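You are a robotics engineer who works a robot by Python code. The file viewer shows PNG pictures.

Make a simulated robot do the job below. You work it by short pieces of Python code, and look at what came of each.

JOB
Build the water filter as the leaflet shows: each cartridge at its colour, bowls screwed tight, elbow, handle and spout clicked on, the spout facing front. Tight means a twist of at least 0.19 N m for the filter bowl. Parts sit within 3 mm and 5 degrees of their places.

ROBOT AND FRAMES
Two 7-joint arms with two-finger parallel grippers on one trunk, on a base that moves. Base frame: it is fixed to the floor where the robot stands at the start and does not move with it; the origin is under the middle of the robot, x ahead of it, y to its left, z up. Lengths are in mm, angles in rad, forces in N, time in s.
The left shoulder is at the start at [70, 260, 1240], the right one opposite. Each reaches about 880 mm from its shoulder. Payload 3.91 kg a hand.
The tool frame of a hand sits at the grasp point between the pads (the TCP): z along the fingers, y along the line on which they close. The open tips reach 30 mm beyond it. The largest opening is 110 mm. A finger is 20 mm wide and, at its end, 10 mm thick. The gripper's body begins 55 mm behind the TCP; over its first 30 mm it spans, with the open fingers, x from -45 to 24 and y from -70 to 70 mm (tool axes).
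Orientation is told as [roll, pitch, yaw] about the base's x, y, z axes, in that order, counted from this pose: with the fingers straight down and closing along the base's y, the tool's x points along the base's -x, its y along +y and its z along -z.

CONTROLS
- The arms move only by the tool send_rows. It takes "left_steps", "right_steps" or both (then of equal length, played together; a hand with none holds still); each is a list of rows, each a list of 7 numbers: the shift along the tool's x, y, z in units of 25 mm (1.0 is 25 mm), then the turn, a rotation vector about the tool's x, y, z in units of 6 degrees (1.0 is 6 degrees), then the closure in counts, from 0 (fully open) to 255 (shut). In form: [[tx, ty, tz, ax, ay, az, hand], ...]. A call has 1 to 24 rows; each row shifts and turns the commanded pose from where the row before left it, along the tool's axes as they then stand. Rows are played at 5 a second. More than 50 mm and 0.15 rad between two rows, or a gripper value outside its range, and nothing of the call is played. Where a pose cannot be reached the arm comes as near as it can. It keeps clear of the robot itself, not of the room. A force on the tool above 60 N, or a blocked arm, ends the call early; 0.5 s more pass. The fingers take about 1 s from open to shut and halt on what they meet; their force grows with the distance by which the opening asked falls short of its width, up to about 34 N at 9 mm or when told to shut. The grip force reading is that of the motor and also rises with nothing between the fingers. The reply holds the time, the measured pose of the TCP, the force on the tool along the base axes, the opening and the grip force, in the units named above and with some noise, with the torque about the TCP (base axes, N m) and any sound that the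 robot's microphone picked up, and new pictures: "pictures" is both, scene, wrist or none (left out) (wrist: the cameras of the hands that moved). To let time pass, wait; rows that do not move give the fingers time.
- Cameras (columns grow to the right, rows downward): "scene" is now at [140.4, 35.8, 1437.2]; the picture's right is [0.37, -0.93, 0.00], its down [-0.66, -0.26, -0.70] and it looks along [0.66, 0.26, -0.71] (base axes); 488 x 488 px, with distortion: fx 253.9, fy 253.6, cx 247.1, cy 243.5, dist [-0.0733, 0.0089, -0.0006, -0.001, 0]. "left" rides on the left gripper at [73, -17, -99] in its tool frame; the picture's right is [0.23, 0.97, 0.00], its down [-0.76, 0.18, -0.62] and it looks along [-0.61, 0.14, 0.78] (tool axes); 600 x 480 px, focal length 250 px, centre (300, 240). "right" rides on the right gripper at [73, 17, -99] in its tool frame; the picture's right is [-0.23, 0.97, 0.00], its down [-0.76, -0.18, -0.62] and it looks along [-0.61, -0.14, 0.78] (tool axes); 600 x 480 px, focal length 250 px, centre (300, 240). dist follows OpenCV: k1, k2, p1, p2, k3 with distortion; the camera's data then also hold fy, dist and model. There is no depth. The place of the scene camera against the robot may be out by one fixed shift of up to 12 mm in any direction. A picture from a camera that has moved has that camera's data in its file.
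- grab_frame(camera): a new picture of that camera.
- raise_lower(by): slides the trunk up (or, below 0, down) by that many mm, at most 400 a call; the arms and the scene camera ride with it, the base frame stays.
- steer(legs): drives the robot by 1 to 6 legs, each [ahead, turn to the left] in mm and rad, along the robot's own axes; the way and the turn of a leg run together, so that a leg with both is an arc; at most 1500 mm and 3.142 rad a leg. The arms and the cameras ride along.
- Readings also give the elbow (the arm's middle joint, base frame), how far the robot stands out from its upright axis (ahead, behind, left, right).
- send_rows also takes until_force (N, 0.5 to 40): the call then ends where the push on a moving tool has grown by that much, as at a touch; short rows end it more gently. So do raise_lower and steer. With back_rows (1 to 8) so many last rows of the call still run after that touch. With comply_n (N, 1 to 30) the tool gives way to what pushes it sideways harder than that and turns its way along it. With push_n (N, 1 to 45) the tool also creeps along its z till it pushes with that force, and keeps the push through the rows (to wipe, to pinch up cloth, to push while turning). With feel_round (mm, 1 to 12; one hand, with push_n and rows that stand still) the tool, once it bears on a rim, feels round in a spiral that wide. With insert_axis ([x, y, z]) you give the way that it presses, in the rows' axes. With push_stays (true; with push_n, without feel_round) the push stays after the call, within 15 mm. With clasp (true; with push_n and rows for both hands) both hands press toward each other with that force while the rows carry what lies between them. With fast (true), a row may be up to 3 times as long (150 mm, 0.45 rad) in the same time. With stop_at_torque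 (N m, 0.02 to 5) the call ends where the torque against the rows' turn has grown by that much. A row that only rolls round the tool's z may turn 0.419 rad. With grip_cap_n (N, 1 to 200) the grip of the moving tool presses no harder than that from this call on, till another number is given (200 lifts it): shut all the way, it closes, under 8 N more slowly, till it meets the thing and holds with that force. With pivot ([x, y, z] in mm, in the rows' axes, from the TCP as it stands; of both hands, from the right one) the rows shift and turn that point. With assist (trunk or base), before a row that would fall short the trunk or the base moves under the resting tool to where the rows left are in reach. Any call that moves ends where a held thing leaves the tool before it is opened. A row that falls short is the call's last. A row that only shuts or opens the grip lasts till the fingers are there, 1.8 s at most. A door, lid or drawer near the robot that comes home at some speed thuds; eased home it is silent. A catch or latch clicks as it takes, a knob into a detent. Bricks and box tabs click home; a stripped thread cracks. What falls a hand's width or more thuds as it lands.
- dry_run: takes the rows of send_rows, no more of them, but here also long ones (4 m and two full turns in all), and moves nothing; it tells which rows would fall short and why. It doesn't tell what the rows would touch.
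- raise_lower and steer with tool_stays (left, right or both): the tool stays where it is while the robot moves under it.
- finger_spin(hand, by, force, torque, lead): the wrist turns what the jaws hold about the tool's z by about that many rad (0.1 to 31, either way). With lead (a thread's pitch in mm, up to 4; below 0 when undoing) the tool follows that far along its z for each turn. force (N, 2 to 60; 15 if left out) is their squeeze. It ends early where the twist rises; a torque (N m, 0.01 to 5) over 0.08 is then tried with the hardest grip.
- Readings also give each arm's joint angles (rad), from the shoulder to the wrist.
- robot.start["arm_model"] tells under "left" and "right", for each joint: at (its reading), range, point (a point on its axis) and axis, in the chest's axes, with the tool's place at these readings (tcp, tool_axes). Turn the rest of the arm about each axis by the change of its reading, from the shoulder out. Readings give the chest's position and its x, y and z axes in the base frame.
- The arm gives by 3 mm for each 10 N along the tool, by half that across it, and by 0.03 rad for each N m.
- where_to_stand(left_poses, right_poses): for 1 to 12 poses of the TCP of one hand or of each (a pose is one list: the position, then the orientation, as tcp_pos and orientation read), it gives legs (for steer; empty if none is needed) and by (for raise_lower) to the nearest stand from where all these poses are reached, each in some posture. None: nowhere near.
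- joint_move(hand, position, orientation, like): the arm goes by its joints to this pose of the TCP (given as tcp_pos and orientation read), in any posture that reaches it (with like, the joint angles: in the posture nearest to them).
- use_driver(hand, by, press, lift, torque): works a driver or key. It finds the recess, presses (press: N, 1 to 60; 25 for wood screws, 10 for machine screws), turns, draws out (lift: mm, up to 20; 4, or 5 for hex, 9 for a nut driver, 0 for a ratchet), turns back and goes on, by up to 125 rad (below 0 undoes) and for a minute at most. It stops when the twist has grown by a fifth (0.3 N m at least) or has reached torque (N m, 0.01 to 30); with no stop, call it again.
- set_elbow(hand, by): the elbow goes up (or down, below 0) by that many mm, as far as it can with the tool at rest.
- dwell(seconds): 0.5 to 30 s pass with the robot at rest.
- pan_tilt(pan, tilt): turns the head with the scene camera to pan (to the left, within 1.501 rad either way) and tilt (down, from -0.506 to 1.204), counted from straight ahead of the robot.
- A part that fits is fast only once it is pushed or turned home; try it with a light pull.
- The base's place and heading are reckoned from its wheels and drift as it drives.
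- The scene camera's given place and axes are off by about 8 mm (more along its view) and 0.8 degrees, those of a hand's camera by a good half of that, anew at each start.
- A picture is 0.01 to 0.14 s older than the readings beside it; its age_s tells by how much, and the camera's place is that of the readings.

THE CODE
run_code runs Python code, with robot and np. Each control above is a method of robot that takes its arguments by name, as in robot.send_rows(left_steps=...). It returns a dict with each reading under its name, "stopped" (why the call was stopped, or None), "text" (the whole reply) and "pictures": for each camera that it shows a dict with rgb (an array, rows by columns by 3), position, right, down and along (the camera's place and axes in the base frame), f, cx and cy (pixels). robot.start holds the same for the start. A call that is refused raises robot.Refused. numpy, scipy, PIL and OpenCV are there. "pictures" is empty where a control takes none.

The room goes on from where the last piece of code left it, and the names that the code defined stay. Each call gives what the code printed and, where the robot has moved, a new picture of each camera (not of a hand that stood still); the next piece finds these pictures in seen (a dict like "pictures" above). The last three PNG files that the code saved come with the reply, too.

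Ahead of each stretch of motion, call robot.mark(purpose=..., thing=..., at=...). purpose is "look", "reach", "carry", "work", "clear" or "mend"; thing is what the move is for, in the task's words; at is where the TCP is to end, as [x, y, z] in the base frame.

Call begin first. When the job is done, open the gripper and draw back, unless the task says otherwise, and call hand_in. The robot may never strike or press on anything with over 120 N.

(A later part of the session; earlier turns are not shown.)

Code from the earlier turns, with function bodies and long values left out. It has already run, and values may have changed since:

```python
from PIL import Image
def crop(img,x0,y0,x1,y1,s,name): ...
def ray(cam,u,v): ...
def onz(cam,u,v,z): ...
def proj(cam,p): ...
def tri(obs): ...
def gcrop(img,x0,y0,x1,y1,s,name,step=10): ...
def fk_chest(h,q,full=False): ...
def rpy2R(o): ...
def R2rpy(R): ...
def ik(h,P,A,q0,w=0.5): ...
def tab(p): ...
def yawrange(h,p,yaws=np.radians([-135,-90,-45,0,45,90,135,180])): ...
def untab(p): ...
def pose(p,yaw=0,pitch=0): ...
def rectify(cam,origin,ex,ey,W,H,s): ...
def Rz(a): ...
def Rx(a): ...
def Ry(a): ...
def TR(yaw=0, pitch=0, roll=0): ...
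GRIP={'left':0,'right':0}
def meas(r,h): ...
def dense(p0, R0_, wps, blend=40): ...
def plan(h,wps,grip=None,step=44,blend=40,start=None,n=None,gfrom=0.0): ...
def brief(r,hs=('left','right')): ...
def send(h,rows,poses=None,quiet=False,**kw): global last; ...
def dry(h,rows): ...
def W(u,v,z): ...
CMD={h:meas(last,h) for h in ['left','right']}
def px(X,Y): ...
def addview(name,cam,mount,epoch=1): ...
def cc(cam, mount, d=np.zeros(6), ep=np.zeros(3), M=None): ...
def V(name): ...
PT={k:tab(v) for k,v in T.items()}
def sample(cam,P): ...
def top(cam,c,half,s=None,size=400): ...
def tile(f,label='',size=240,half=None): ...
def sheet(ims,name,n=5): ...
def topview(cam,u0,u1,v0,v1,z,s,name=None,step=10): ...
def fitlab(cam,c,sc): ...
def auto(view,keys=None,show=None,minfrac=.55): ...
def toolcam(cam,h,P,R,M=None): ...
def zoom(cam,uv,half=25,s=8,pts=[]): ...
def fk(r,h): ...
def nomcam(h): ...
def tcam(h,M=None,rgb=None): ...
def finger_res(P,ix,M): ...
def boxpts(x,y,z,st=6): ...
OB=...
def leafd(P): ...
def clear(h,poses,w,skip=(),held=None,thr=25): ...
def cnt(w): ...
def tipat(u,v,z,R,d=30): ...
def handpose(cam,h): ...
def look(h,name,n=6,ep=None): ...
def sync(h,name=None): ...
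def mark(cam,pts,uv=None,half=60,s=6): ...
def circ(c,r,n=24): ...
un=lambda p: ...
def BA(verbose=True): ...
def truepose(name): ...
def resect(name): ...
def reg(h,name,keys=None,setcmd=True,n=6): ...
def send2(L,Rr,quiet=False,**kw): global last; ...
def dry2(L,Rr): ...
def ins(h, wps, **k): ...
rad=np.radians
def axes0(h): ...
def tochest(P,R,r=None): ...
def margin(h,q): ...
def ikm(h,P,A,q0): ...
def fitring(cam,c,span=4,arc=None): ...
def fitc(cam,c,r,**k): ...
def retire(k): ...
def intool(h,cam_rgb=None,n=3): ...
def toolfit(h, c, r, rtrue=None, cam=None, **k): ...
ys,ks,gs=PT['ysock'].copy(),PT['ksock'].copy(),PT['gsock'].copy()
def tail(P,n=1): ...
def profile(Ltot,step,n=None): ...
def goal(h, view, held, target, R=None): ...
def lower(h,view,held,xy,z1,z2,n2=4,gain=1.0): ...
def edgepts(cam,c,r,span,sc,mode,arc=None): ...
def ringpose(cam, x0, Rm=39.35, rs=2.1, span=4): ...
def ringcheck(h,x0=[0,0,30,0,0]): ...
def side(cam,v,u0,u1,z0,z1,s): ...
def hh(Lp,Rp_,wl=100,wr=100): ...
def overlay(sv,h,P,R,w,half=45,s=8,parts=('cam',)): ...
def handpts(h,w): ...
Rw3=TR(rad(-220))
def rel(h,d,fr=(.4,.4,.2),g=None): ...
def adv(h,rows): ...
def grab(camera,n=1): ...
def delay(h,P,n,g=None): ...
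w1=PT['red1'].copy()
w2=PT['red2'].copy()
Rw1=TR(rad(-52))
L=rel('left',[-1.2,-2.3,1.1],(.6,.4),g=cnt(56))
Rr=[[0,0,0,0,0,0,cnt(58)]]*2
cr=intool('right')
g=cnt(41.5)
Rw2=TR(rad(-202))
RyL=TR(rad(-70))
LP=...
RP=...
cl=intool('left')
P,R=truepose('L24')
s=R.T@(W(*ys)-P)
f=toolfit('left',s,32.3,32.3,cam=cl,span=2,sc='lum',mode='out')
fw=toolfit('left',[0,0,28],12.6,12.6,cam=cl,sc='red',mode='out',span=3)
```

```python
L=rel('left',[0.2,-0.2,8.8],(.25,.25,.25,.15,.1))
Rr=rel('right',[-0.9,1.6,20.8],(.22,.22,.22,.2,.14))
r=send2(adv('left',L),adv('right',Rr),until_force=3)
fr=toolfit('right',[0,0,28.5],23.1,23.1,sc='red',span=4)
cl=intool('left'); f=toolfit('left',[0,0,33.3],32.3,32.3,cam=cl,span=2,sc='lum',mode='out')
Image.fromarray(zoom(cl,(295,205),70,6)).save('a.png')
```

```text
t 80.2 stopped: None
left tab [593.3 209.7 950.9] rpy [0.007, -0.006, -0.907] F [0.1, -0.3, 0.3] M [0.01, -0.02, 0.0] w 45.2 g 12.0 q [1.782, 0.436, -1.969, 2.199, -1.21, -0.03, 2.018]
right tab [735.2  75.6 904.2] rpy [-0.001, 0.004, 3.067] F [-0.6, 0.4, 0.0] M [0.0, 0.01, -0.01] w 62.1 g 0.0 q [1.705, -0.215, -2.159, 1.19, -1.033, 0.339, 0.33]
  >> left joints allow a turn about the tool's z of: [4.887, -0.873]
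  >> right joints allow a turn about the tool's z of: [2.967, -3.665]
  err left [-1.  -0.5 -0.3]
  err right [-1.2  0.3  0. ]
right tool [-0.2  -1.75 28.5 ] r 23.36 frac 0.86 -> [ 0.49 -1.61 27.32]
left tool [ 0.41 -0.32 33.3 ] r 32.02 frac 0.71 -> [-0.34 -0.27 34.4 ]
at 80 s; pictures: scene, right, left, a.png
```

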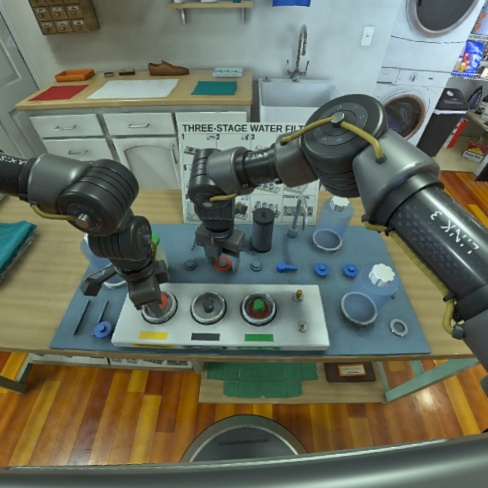

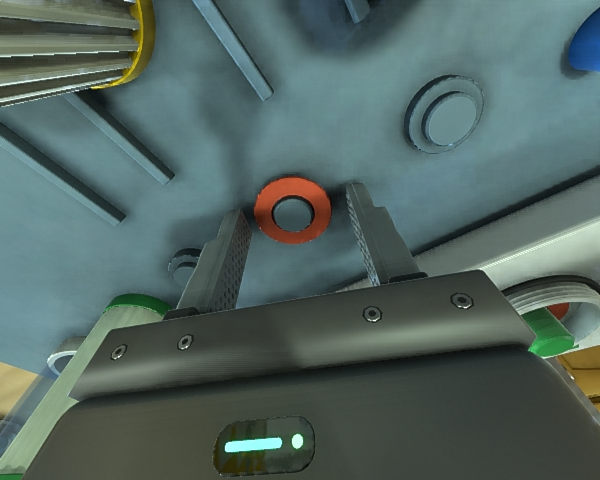

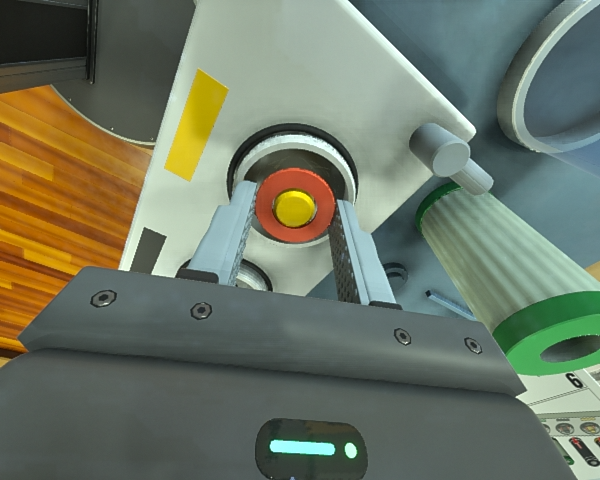

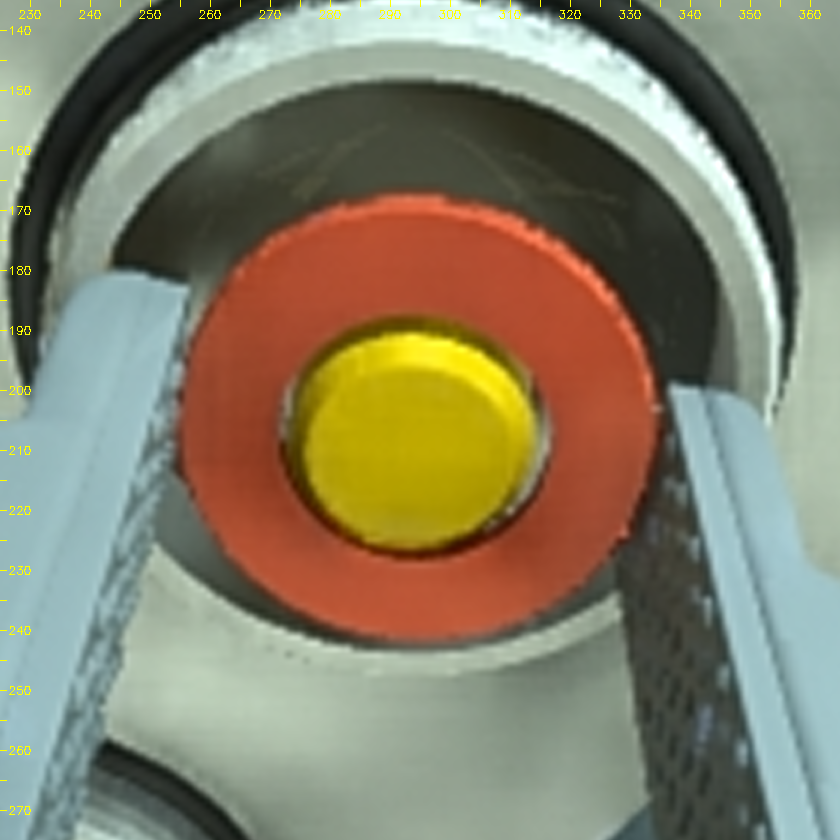

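```python
L=rel('left',[0,0,1.3],(1,))+[[0,0,0,0,0,0,GRIP['left']],[0,0,0,0,0,0,cnt(58)],[0,0,0,0,0,0,cnt(58)]]
Rr=rel('right',[0.2,-1.3,-0.7],(1,),g=cnt(54))+[[0,0,0,0,0,0,cnt(54)]]+[[0,0,0,0,0,0,cnt(41.5)]]*2
r=send2(adv('left',L),adv('right',Rr))
cl=intool('left'); fw=toolfit('left',[0,0,45.5],23.1,23.1,cam=cl,sc='red',span=4)
cr=intool('right'); fr=toolfit('right',[0,0,28],23.1,23.1,cam=cr,sc='red',span=4)
sheet([zoom(cl,(295,205),70,5),zoom(cr,(295,205),70,5)],'a.png',2)
```

```text
t 81.2 stopped: None
left tab [593.4 210.9 950.1] rpy [0.005, -0.005, -0.908] F [0.0, 0.7, 0.2] M [0.02, 0.01, 0.0] w 58.2 g 0.0 q [1.778, 0.438, -1.97, 2.196, -1.208, -0.031, 2.012]
right tab [736.7  75.7 904.6] rpy [-0.001, 0.004, 3.067] F [-0.5, 0.1, 0.3] M [-0.03, -0.03, -0.02] w 42.4 g 4.1 q [1.705, -0.218, -2.159, 1.182, -1.033, 0.342, 0.328]
  >> left joints allow a turn about the tool's z of: [4.887, -0.873]
  >> right joints allow a turn about the tool's z of: [2.967, -3.665]
  err left [-0.8  0.7  0.2]
  err right [-0.4 -0.8 -0.3]
left tool [-0.68  0.43 45.5 ] r 22.94 frac 0.76 -> [-1.29  0.46 46.43]
right tool [ 0.6  -0.13 28.  ] r 23.17 frac 0.74 -> [ 0.67 -0.16 27.83]
at 81 s; pictures: scene, right, left, a.png
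```

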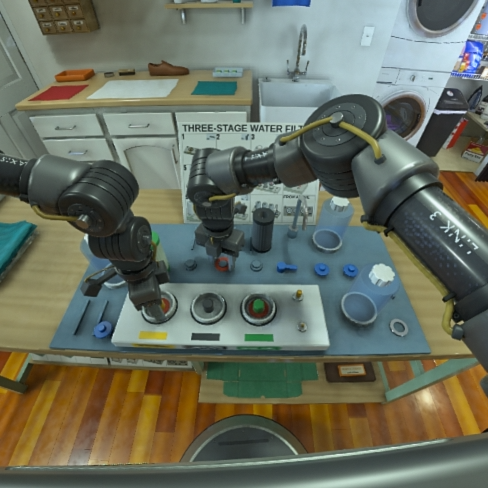

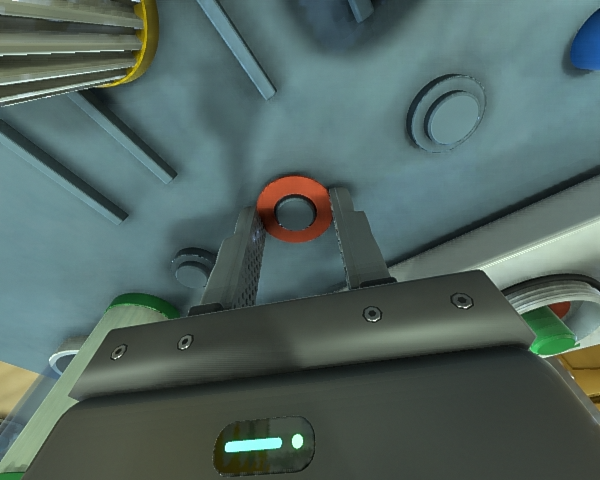

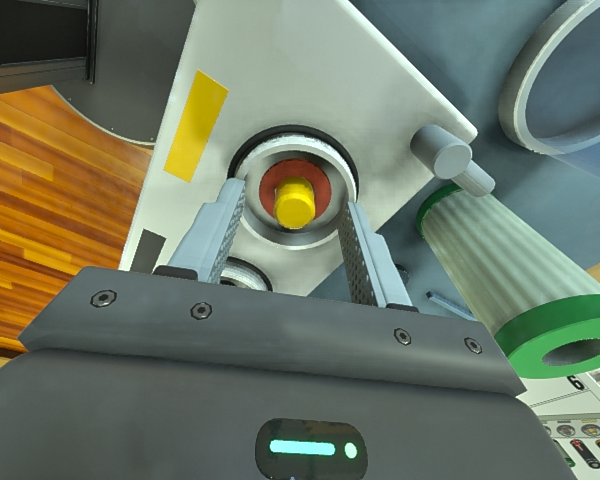

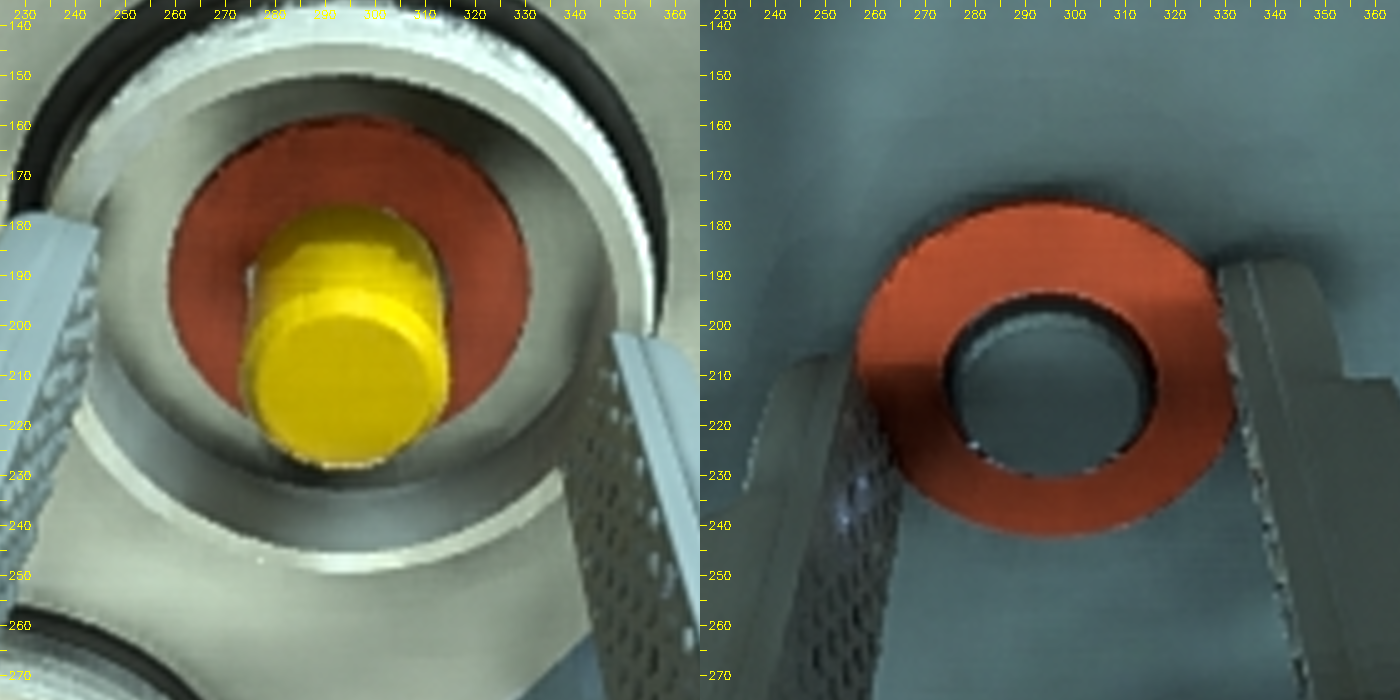

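```python
retire('red2')
r=send('right',*adv('right',[[0,0,0,0,0,0,cnt(38.5)]]))
fr=toolfit('right',[0,0,28],23.1,23.1,sc='red',span=4)
CMD['right']=(W(w2[0]-.6,w2[1],904.7),Rw2); CMD['left']=(W(ys[0],ys[1],950.3),RyL)
gc=PT['gcart'].copy(); Rg=TR(rad(-80))
LP=plan('left',[(W(ys[0]+5,ys[1]+12,1050),Rg),(W(gc[0]-20,gc[1],1075),Rg),(W(gc[0],gc[1],1035),Rg)],step=38,blend=35,grip=cnt(80),gfrom=.2)
RP=delay('right',plan('right',[(W(w2[0],w2[1],985),Rw2),(W(ks[0]+15,ks[1]-3,998),Rw2),(W(ks[0],ks[1],960),Rw2)],step=32,blend=30),1)
dry2(LP,RP); clear('left',LP[1]+[(W(gc[0],gc[1],990),Rg)],80); clear('right',RP[1],45); hh(LP[1],RP[1],80,45)
```

```text
t 81.8 stopped: None
right tab [736.8  75.7 904.6] rpy [-0.001, 0.004, 3.067] F [-0.6, -0.2, 1.6] M [0.04, -0.02, 0.0] w 41.9 g 12.2 q [1.705, -0.22, -2.161, 1.182, -1.033, 0.344, 0.326]
  >> right joints allow a turn about the tool's z of: [2.967, -3.665]
  err [-0.3 -0.7 -0.3] [ 0.001 -0.004 -0.001]
right tool [ 0.6  -0.13 28.  ] r 23.18 frac 0.74 -> [ 0.69 -0.16 27.8 ]
dry2 12 every row is in reach
clear {'gcart': (11.9, 'finger', 10)}
clear {'kcart': (21.5, 'cam', 0)}
hand-hand 54 at 5
at 82 s; pictures: scene
```

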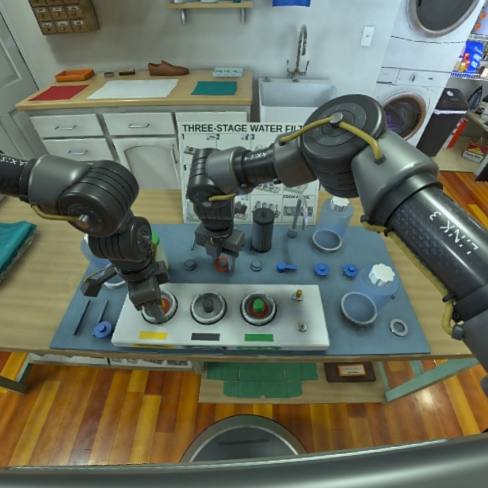

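```python
robot.mark(purpose='carry',thing='washer',at=list(map(float,W(ks[0],ks[1],950))))
r=send2(tail(LP),tail(RP))
ims=reg('left','L25',['gcart','bowlLr'],setcmd=False)+reg('right','R25',['ksock','gsock','ysock','klab'],setcmd=False)
fl=toolfit('left',[0,0,46],12.7,12.7,sc='green',mode='out',span=4); fl2=toolfit('left',[0,0,46],27.5,None,sc='green',span=3,arc=[(100,260)])
cr=intool('right'); P,R=truepose('R25'); s=R.T@(W(*ks)-P); print('neck by map',np.round(s,2))
f=toolfit('right',s,32.3,32.3,cam=cr,span=2,sc='lum',mode='out'); fw=toolfit('right',[0,0,28],23.1,23.1,cam=cr,sc='red',span=3)
sheet([tile(f,'neck',550),tile(fw,'washer',550,half=30),tile(fl2,'cart',550)],'a.png',3)
```

```text
t 84.5 stopped: None
left tab [ 722.2  249.2 1035.8] rpy [0.007, -0.001, -1.085] F [-0.6, -0.1, -0.3] M [-0.01, -0.02, -0.04] w 79.9 g 0.2 q [1.974, 0.422, -2.056, 1.717, -1.206, 0.312, 1.382]
right tab [592.2  99.7 959.3] rpy [-0.001, 0.004, 3.067] F [-1.3, 0.1, -0.1] M [-0.02, 0.02, 0.01] w 42.0 g 12.2 q [1.789, -0.202, -1.895, 1.723, -1.178, 0.155, 0.791]
  >> left joints allow a turn about the tool's z of: [4.538, -1.571]
  >> right joints allow a turn about the tool's z of: [2.269, -3.491]
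  err left [-3.1 -0.9  0.8]
  err right [-1.   1.6 -0.7]
L25 cam-cmd [-5.4  0.6 -1.1] [-1.5 -6.3 -0.3] read-cmd [-3.1 -0.9  0.8] fk-cmd [-4.  -1.2  0.1]
L25 {'gcart': [-0.88, 0.3, 12.83, 1.0]}
L25 resect 1 [0.8 0.1 0.2] [-0.  -0.3  0.1] res 0.1
 true [ 721.7  250.1 1034. ] vs plan [-3.7  0.  -1. ] [-1.6 -6.5 -1.2]
R25 cam-cmd [-0.2  2.2 -0.3] [-2.1 -1.6 -0.5] read-cmd [-1.   1.6 -0.7] fk-cmd [-1.2  1.3 -0.2]
R25 {'gsock': [-0.22, 0.52, 32.24, 0.77], 'ysock': [0.15, -0.87, 31.91, 0.69], 'klab': [0.4, -0.0, 15.6, 59.3]}
R25 resect 3 [ 0.5 -0.1  0.7] [0.3 0.4 0.7] res 0.5
 true [594.3  99.6 960.7] vs plan [1.  1.5 0.7] [-1.7 -1.3 -0.8]
left tool [-1.07  3.55 46.  ] r 12.94 frac 1.00 -> [ 0.23  3.16 43.32]
left tool [-1.04  3.43 46.  ] r 28.72 frac 1.00 -> [-1.13  3.36 45.95]
neck by map [-0.5   1.72 43.79]
right tool [-0.6   1.77 43.79] r 32.44 frac 0.51 -> [-0.44  1.75 43.4 ]
right tool [ 0.79  0.11 28.  ] r 23.17 frac 0.70 -> [ 0.85  0.07 27.83]
at 85 s; pictures: scene, right, left, a.png
```

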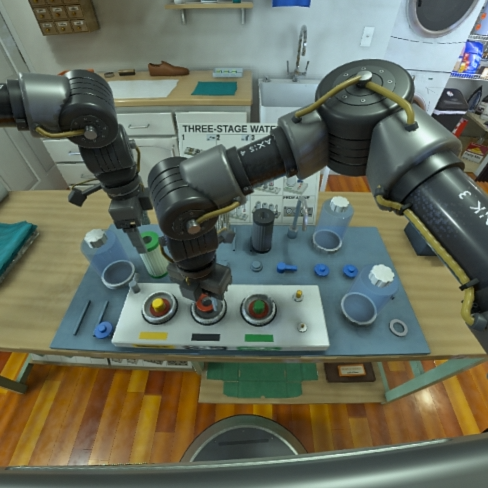

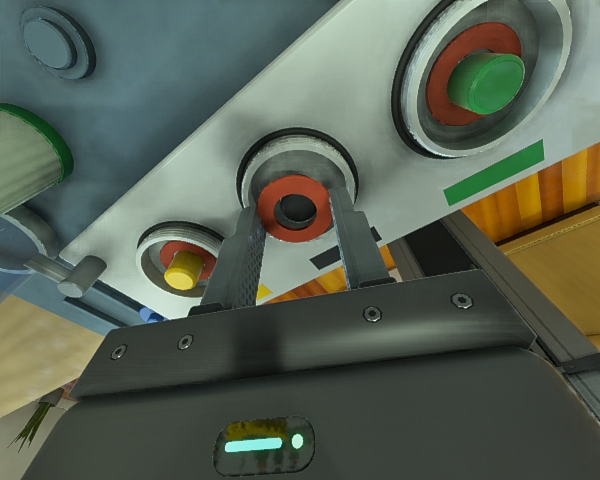

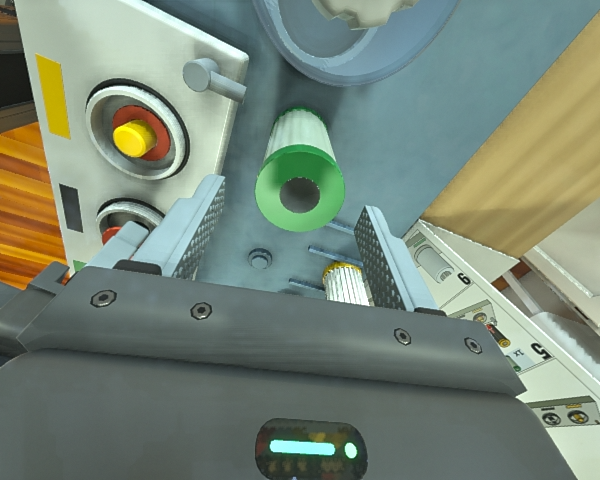

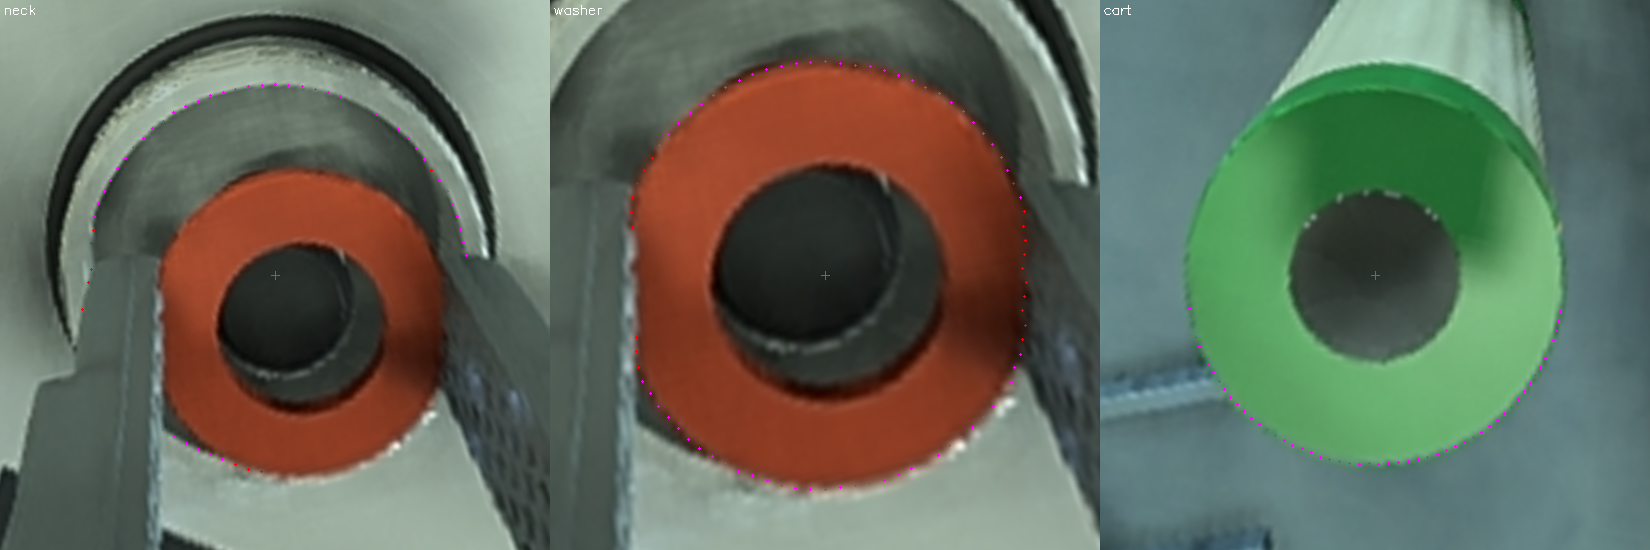

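```python
L=rel('left',[-0.3,2.8,44.5],(.14,.2,.2,.2,.16,.07,.03))
Rr=rel('right',[-1.2,1.4,2.0],(.6,.4))+rel('right',[0,0,8.4],(.25,.25,.25,.15,.1))
r=send2(adv('left',L),adv('right',Rr))
fl=toolfit('left',[0,0,0],28.4,28.4,sc='green',span=3,arc=[(120,240)]); fl2=toolfit('left',[0,0,0],12.75,12.75,sc='green',mode='out',span=4)
cr=intool('right'); f=toolfit('right',[0.8,0,33.3],32.3,32.3,cam=cr,span=2,sc='lum',mode='out')
Image.fromarray(zoom(cr,(295,205),70,6)).save('a.png')
```

```text
t 86.3 stopped: None
left tab [727.1 248.6 991.2] rpy [0.007, -0.001, -1.085] F [-0.1, -0.3, -0.4] M [-0.01, -0.02, 0.0] w 79.9 g 0.0 q [1.892, 0.407, -2.094, 1.682, -1.147, 0.244, 1.37]
right tab [591.   97.9 949.7] rpy [-0.001, 0.004, 3.067] F [0.0, 1.0, -0.2] M [-0.02, 0.01, 0.0] w 42.0 g 12.3 q [1.766, -0.206, -1.911, 1.721, -1.169, 0.131, 0.791]
  >> left joints allow a turn about the tool's z of: [4.538, -1.571]
  >> right joints allow a turn about the tool's z of: [2.269, -3.491]
  err left [-1.1 -1.6  0.7]
  err right [-0.5  0.6  0.1]
left tool [ 2.34 -2.21  0.  ] r 28.05 frac 1.00 -> [ 1.34 -2.14  1.17]
left tool [ 1.96 -2.04  0.  ] r 12.79 frac 1.00 -> [ 2.1  -2.15 -0.36]
right tool [ 0.37 -0.44 33.3 ] r 32.60 frac 0.70 -> [ 0.92 -0.35 32.3 ]
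at 86 s; pictures: scene, right, left, a.png
```

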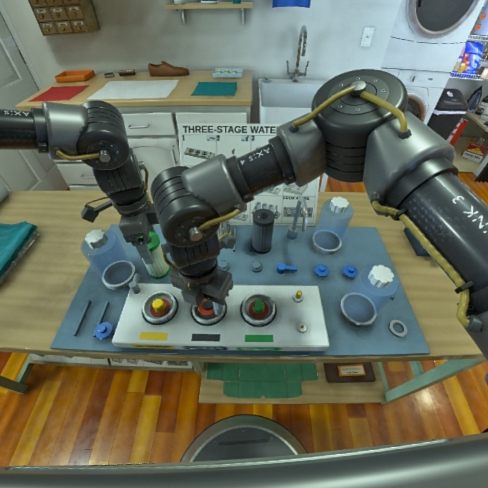

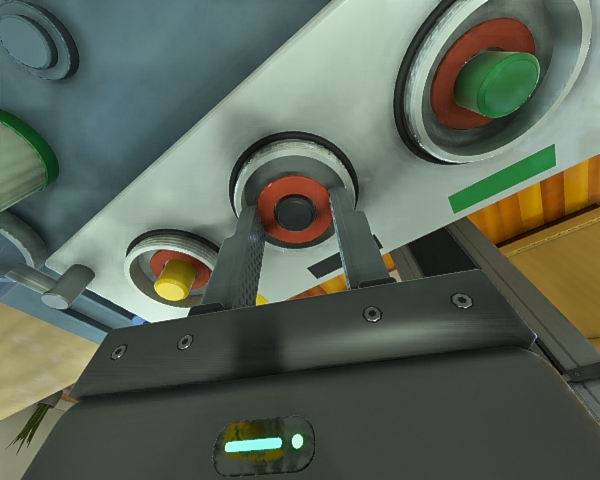

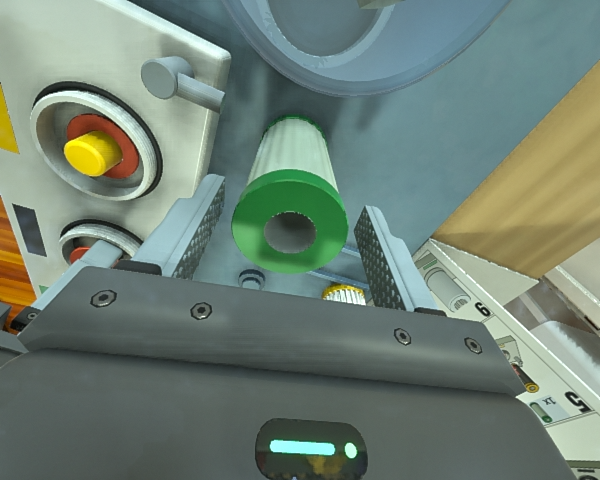

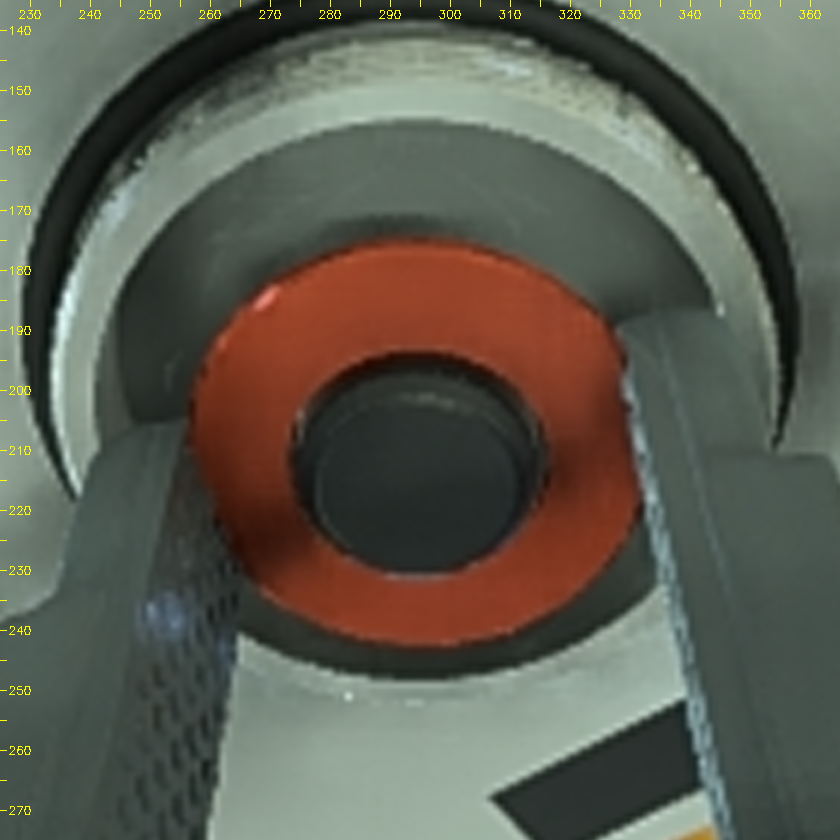

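```python
robot.mark(purpose='reach',thing='green cartridge',at=list(map(float,W(gc[0],gc[1],990))))
L=rel('left',[1.5,-1.8,0],(1,),g=cnt(68))+[[0,0,0,0,0,0,cnt(68)]]+[[0,0,0,0,0,0,cnt(49)]]*2
Rr=[[0,0,0,0,0,0,cnt(60)]]*2
r=send2(adv('left',L),adv('right',Rr))
cl=intool('left'); fl=toolfit('left',[0,0,0],12.75,12.75,cam=cl,sc='green',mode='out',span=4); fl2=toolfit('left',[0,0,0],28.2,28.2,cam=cl,sc='green',span=3,arc=[(130,230)])
fb=toolfit('left',[0,0,122.5],28.2,None,cam=cl,sc='green',span=3,arc=[(-60,40)],fixr=True)
cr=intool('right'); fw=toolfit('right',[0,0,45.5],23.1,23.1,cam=cr,sc='red',span=4)
sheet([zoom(cl,(295,190),90,4),zoom(cr,(295,205),72,5),tile(fb,'',720)],'a.png',3)
```

```text
t 87.6 stopped: None
left tab [724.9 250.  992. ] rpy [0.007, -0.001, -1.085] F [-0.3, 0.1, -0.1] M [0.0, 0.0, -0.03] w 56.0 g 26.8 q [1.89, 0.414, -2.093, 1.691, -1.147, 0.241, 1.372]
right tab [591.1  98.  949.6] rpy [-0.001, 0.003, 3.067] F [-0.4, 0.6, -0.6] M [0.03, -0.03, -0.02] w 59.8 g 0.1 q [1.765, -0.206, -1.913, 1.719, -1.169, 0.133, 0.789]
  >> left joints allow a turn about the tool's z of: [4.538, -1.571]
  >> right joints allow a turn about the tool's z of: [2.269, -3.491]
  err left [-1.2 -1.5  1.5]
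  err right [-0.5  0.7  0. ]
left tool [-0.43 -0.1   0.  ] r 12.86 frac 1.00 -> [ 0.09 -0.28 -0.84]
left tool [-0.01 -0.22  0.  ] r 28.19 frac 1.00 -> [-0.14 -0.28  0.  ]
left tool [ -0.48  -0.38 122.5 ] r 28.20 frac 0.97 -> [ -0.57  -0.45 122.45]
right tool [ 0.77  0.05 45.5 ] r 23.14 frac 0.73 -> [ 7.500e-01 -1.000e-02  4.545e+01]
at 88 s; pictures: scene, right, left
```

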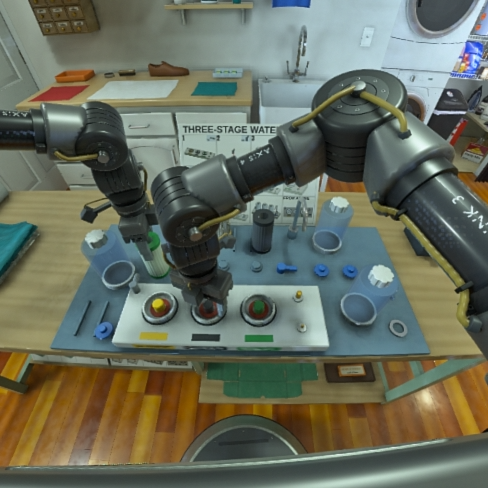

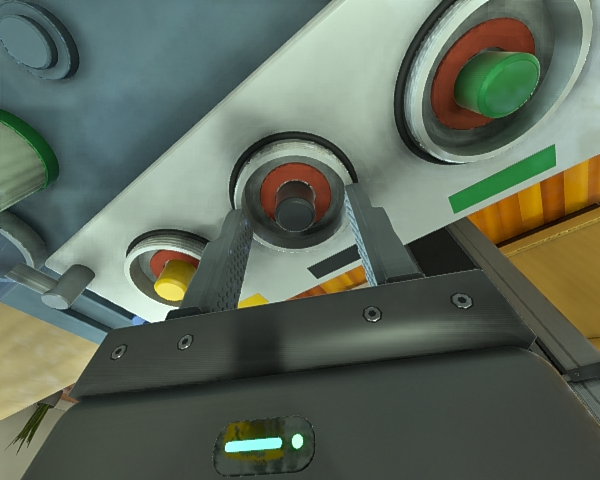

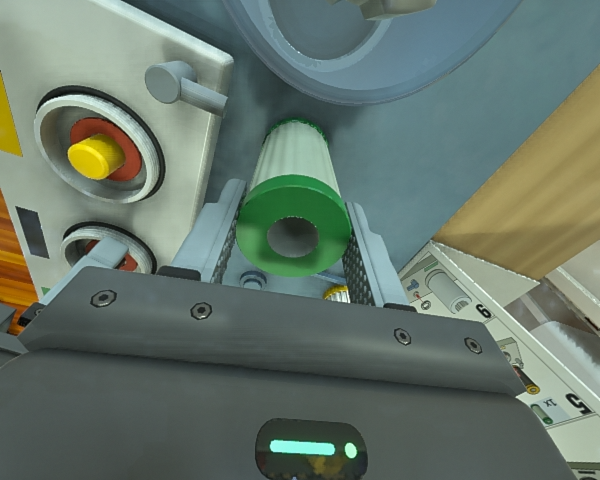

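```python
retire('gcart'); OB.pop('gcart')
CMD['left']=(W(gc[0],gc[1],989.6),Rg); CMD['right']=(W(ks[0]-.5,ks[1],949.5),Rw2)
kc=PT['kcart'].copy(); Rk=TR(rad(-190))
RP=plan('right',[(W(ks[0]+3,ks[1]-2,1010),Rw2),(W(760,-25,1070),Rk),(W(kc[0],kc[1],1070),Rk),(W(kc[0],kc[1],1035),Rk)],step=42,blend=30,grip=cnt(80),gfrom=.15)
RgS=TR(rad(-90))
LP=delay('left',plan('left',[(W(gc[0],gc[1],1080),Rg),(W(640,170,1085),RgS),(W(gs[0]-2,gs[1]+15,1085),RgS),(W(gs[0],gs[1],1058),RgS)],step=36,blend=35),3)
cartpts=np.vstack([circ([0,0,z],28.3,16) for z in (0,40,80,122.5)])
dry2(LP,RP); clear('left',LP[1],56,held=cartpts); clear('right',RP[1]+[(W(kc[0],kc[1],990),Rk)],80); hh(LP[1],RP[1],56,80)
```

```text
dry2 18 every row is in reach
clear {}
clear {'kcart': (12.0, 'finger', 12), 'spout': (23.7, 'finger', 12)}
hand-hand 79 at 1
at 88 s; pictures: scene
```

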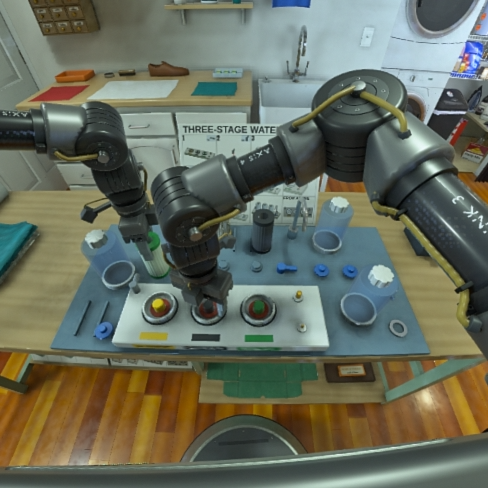

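```python
robot.mark(purpose='carry',thing='green cartridge',at=list(map(float,W(gs[0],gs[1],1028))))
r=send2(tail(LP),tail(RP))
ims=reg('left','L26',['gsock','ksock','ysock','klab','glab','ylab'],setcmd=False); look('right','R26')
cl=intool('left'); fl=toolfit('left',[0,0,0],12.75,12.75,cam=cl,sc='green',mode='out',span=4)
fb=toolfit('left',[0,0,122.5],28.2,None,cam=cl,sc='green',span=3,arc=[(-60,40)],fixr=True)
P,R=truepose('L26'); s=R.T@(W(*gs)-P); print('neck by map',np.round(s,2))
cr=intool('right'); fk1=toolfit('right',[0,0,46],28.2,28.2,cam=cr,sc='dark',span=5,arc=[(100,260)]); fk2=toolfit('right',[0,0,46],12.75,12.75,cam=cr,mode='any',span=4)
sheet([zoom(cl,(295,150),60,5),tile(fk1,'',600),tile(fk2,'',600)],'b.png',3)
```

```text
t 91.9 stopped: None
left tab [ 589.7  -14.5 1057.1] rpy [0.011, 0.003, -1.262] F [1.0, 0.5, -3.1] M [0.03, -0.01, -0.02] w 56.0 g 26.7 q [2.009, -0.131, -1.792, 1.845, -1.187, 0.335, 1.936]
right tab [ 812.3  -29.3 1035.2] rpy [0.0, 0.0, -3.007] F [0.0, -0.1, 0.9] M [0.01, -0.03, -0.02] w 80.1 g 0.0 q [1.911, -0.014, -2.145, 1.14, -1.175, 0.545, -0.175]
  >> left joints allow a turn about the tool's z of: [4.712, -1.047]
  >> right joints allow a turn about the tool's z of: [3.316, -3.142]
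  err left [-2.3 -0.5 -0.9]
  err right [-1.5  1.6  0.2]
L26 cam-cmd [-2.7 -1.2 -0.7] [ 1.9 -7.6  0.4] read-cmd [-2.3 -0.5 -0.9] fk-cmd [-1.6 -1.9 -1.9]
L26 {'glab': [-1.6, -1.2, 15.3, 59.3]}
L26 resect 1 [ 1.   1.3 -0.3] [ 0.7 -0.5  0.1] res 0.2
 true [ 591.4  -14.4 1056.9] vs plan [-0.6 -0.5 -1.1] [ 2.5 -8.3 -0.4]
R26 cam-cmd [0.  0.  1.5] [-0.4  1.7 -3.3] read-cmd [-1.5  1.6  0.2] fk-cmd [-1.7  0.1 -1.2]
left tool [-0.48 -0.09  0.  ] r 12.83 frac 1.00 -> [-0.11 -0.25 -0.64]
left tool [-3.000e-02 -6.200e-01  1.225e+02] r 28.20 frac 0.97 -> [-1.2000e-01 -6.9000e-01  1.2245e+02]
neck by map [  0.15  -0.52 140.  ]
right tool [-0.6  1.2 46. ] r 28.56 frac 1.00 -> [ 0.22  1.34 44.38]
right tool [-0.72  1.16 46.  ] r 13.16 frac 0.74 -> [ 1.54  1.64 41.72]
at 92 s; pictures: scene, right, left, b.png
```

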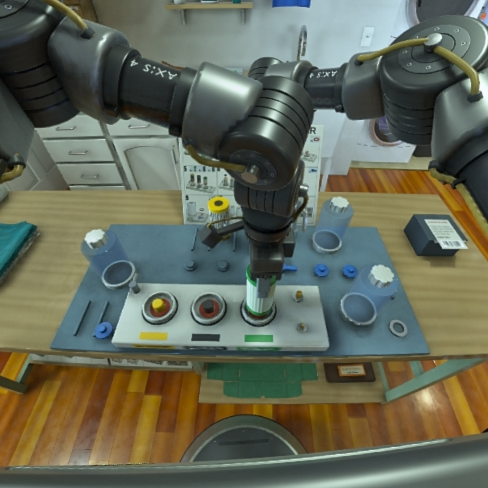

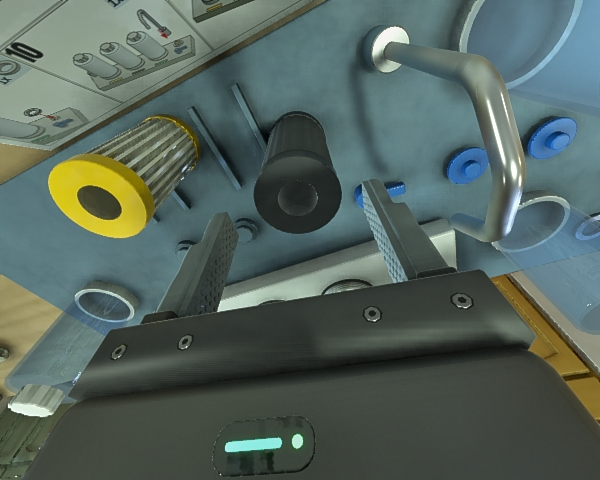

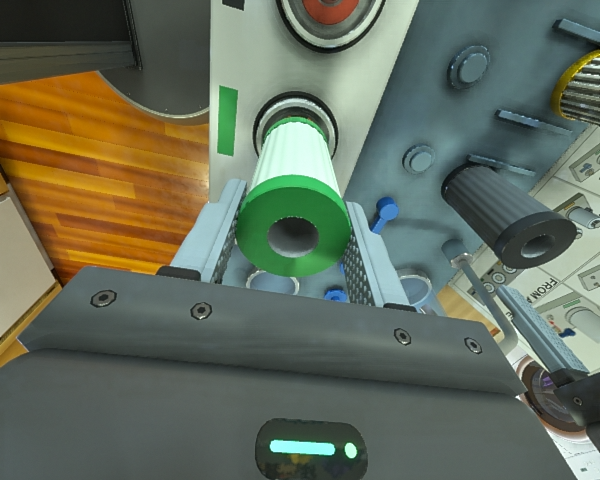

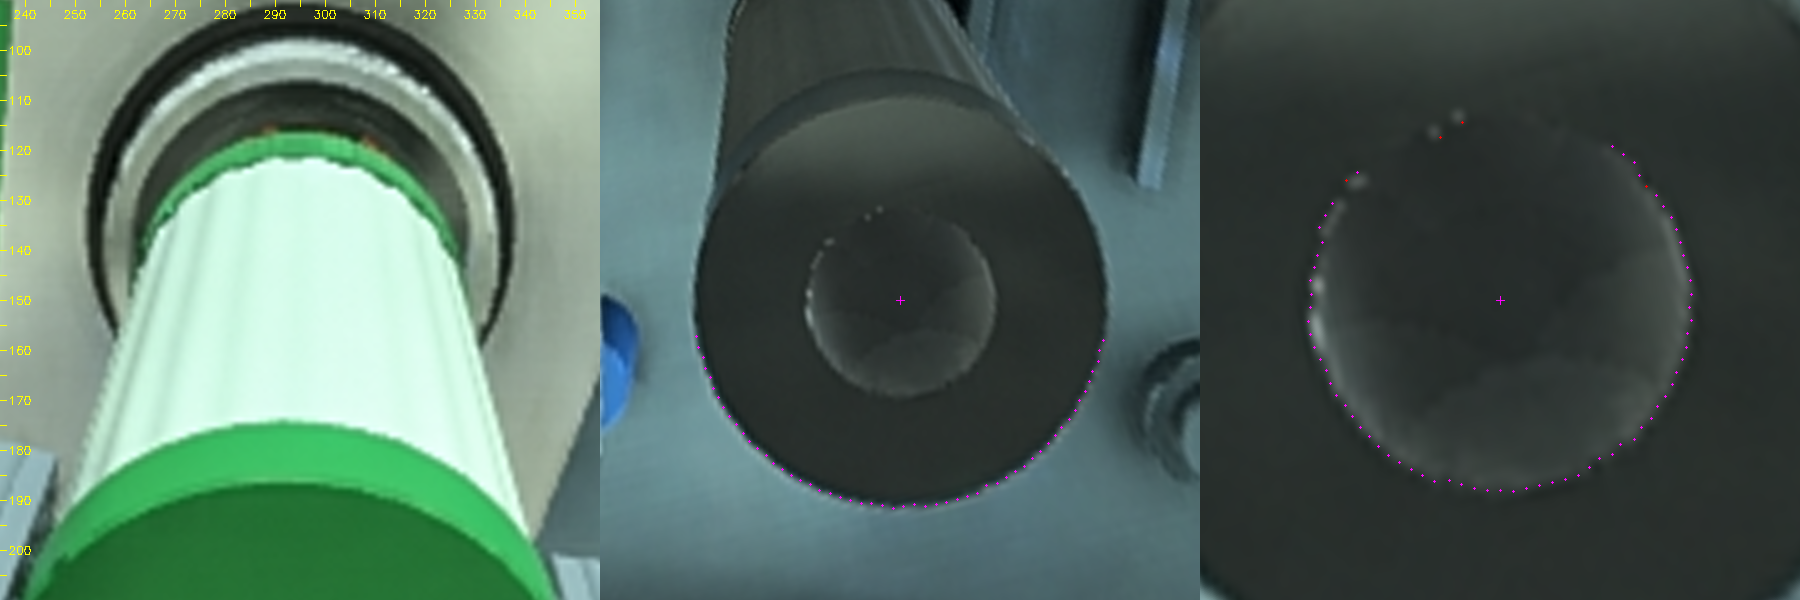

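```python
f=toolfit('left',s,32.3,None,cam=cl,span=2,sc='lum',mode='out',arc=[(-95,75)],fixr=True)
d=f['p']-fb['p']; print(d)
L=rel('left',[d[0]*.6,d[1]*.6,6],(.5,.5))+rel('left',[0,0,26.5],[1/6]*6)
Rr=rel('right',[0,0.7,44.5],(.11,.11,.11,.11,.11,.11,.11,.11,.08,.04))
L=L[:2]+[[0,0,0,0,0,0,GRIP['left']]]*0+L[2:]
Rr=rel('right',[0,0.7,44.5],(.15,.15,.15,.15,.15,.15,.1))
r=send2(adv('left',L),adv('right',Rr),until_force=5)
cl=intool('left'); fl=toolfit('left',[0,0,0],12.75,12.75,cam=cl,sc='green',mode='out',span=4)
ims=reg('left','L27',['gsock','ksock','ysock','klab','glab','ylab'],setcmd=False)
cr=intool('right'); fk1=toolfit('right',[0,0,0],28.2,28.2,cam=cr,sc='dark',span=4,arc=[(110,250)]); fk2=toolfit('right',[0,0,0],12.75,12.75,cam=cr,mode='any',span=3)
Image.fromarray(zoom(cl,(295,150),60,6)).save('a.png')
```

```text
left tool [-1.0e-02 -4.7e-01  1.4e+02] r 32.30 frac 0.89 -> [-1.0000e-01 -5.4000e-01  1.3995e+02]
[ 0.02324972  0.15216692 17.50016128]
t 94.6 stopped: stopped in row 8 (left hand): the force on the tool changed by as much as was asked; the commanded pose now lies on the row's line, as far along as the tool got
left tab [ 591.6  -13.1 1029.2] rpy [0.01, 0.003, -1.262] F [-0.9, 0.1, -2.6] M [-0.04, 0.09, 0.02] w 56.0 g 26.7 q [1.958, -0.141, -1.838, 1.841, -1.162, 0.279, 1.932]
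right tab [811.2 -32.  992. ] rpy [0.0, 0.0, -3.007] F [-0.1, 0.1, -0.1] M [0.01, 0.02, -0.02] w 80.1 g 0.0 q [1.834, -0.007, -2.152, 1.143, -1.133, 0.475, -0.161]
  >> left joints allow a turn about the tool's z of: [4.538, -1.047]
  >> right joints allow a turn about the tool's z of: [3.316, -3.142]
  >> stopped in row 8 (left hand): the force on the tool changed by as much as was asked; the commanded pose now lies on the row's line, as far along as the tool got
  err left [-0.5  0.8  3.7]
  err right [-2.5 -0.4  1.5]
left tool [-0.49 -0.1   0.  ] r 12.85 frac 1.00 -> [-0.01 -0.27 -0.79]
L27 cam-cmd [0.1 0.4 0.5] [-0.8  2.4  1.6] read-cmd [0. 0. 0.] fk-cmd [ 0.7 -1.4 -1.3]
L27 {'glab': [-0.3, -0.1, 15.3, 59.4]}
L27 resect 1 [ 0.2  0.1 -0. ] [ 0.1 -0.1  0. ] res 0.0
 true [ 592.6  -12.9 1029.6] vs plan [1.  0.2 0.4] [-0.8  2.2  0.7]
right tool [ 0.95 -0.86  0.  ] r 27.59 frac 0.70 -> [-0.91 -1.41  2.42]
right tool [ 1.14 -0.81  0.  ] r 12.84 frac 0.69 -> [ 1.52 -0.76 -0.49]
at 95 s; pictures: scene, right, left, a.png
```

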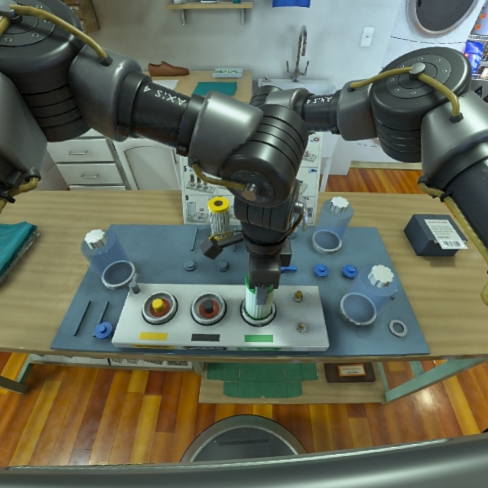

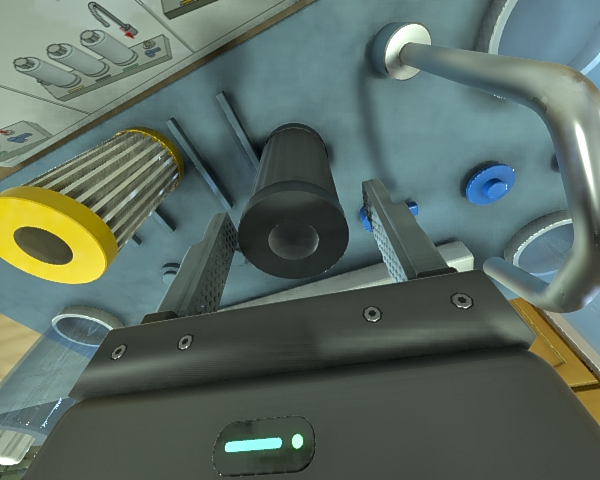

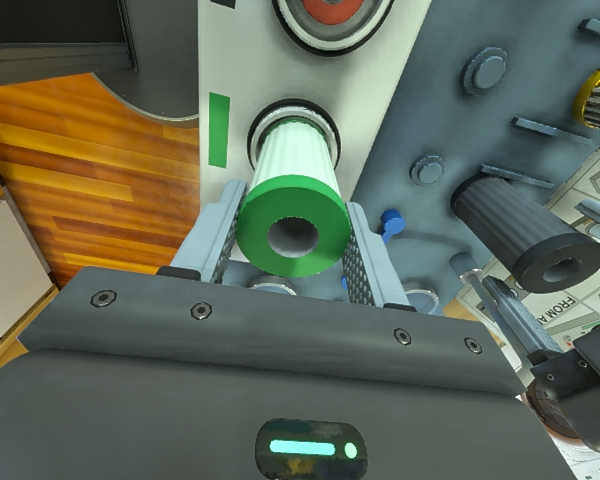

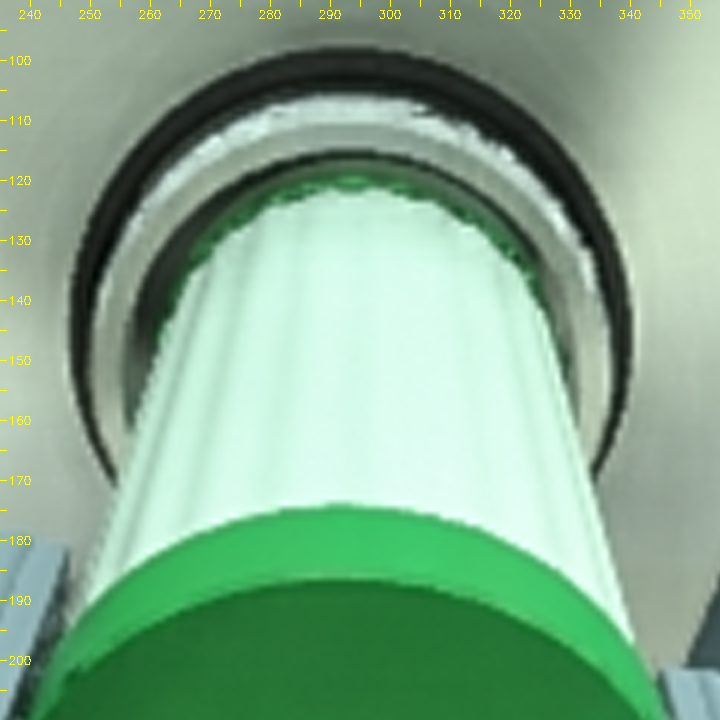

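```python
robot.mark(purpose='work',thing='green cartridge',at=list(map(float,W(gs[0],gs[1],1028))))
r=send('left',[[0,0,0,0,0,0,GRIP['left']]]*3,push_n=12)
ims=reg('left','L28',['gsock','ksock','ysock','klab','glab','ylab'],setcmd=False)
cl=intool('left'); fl=toolfit('left',[0,0,0],12.75,12.75,cam=cl,sc='green',mode='out',span=4)
```

```text
t 95.3 stopped: None
left tab [ 591.6  -12.8 1029.1] rpy [0.005, 0.001, -1.263] F [-0.3, 1.4, 11.4] M [-0.09, 0.12, -0.01] w 56.0 g 26.9 q [1.955, -0.14, -1.838, 1.84, -1.162, 0.278, 1.93]
  >> left joints allow a turn about the tool's z of: [4.538, -1.047]
L28 cam-cmd [-1.2 -2.   0.3] [-2.6 -1.1  2. ] read-cmd [0. 0. 0.] fk-cmd [ 0.4 -0.7 -0.1]
L28 {'glab': [-1.7, -2.7, 15.3, 59.4]}
L28 resect 1 [ 0.7  2.6 -0.5] [ 1.  -0.4  0. ] res 0.2
 true [ 592.6  -12.7 1028.9] vs plan [ 1.   0.1 -0.2] [-1.8 -1.7  1.1]
left tool [-0.48 -0.11  0.  ] r 12.83 frac 1.00 -> [-0.11 -0.26 -0.65]
at 95 s; pictures: scene
```

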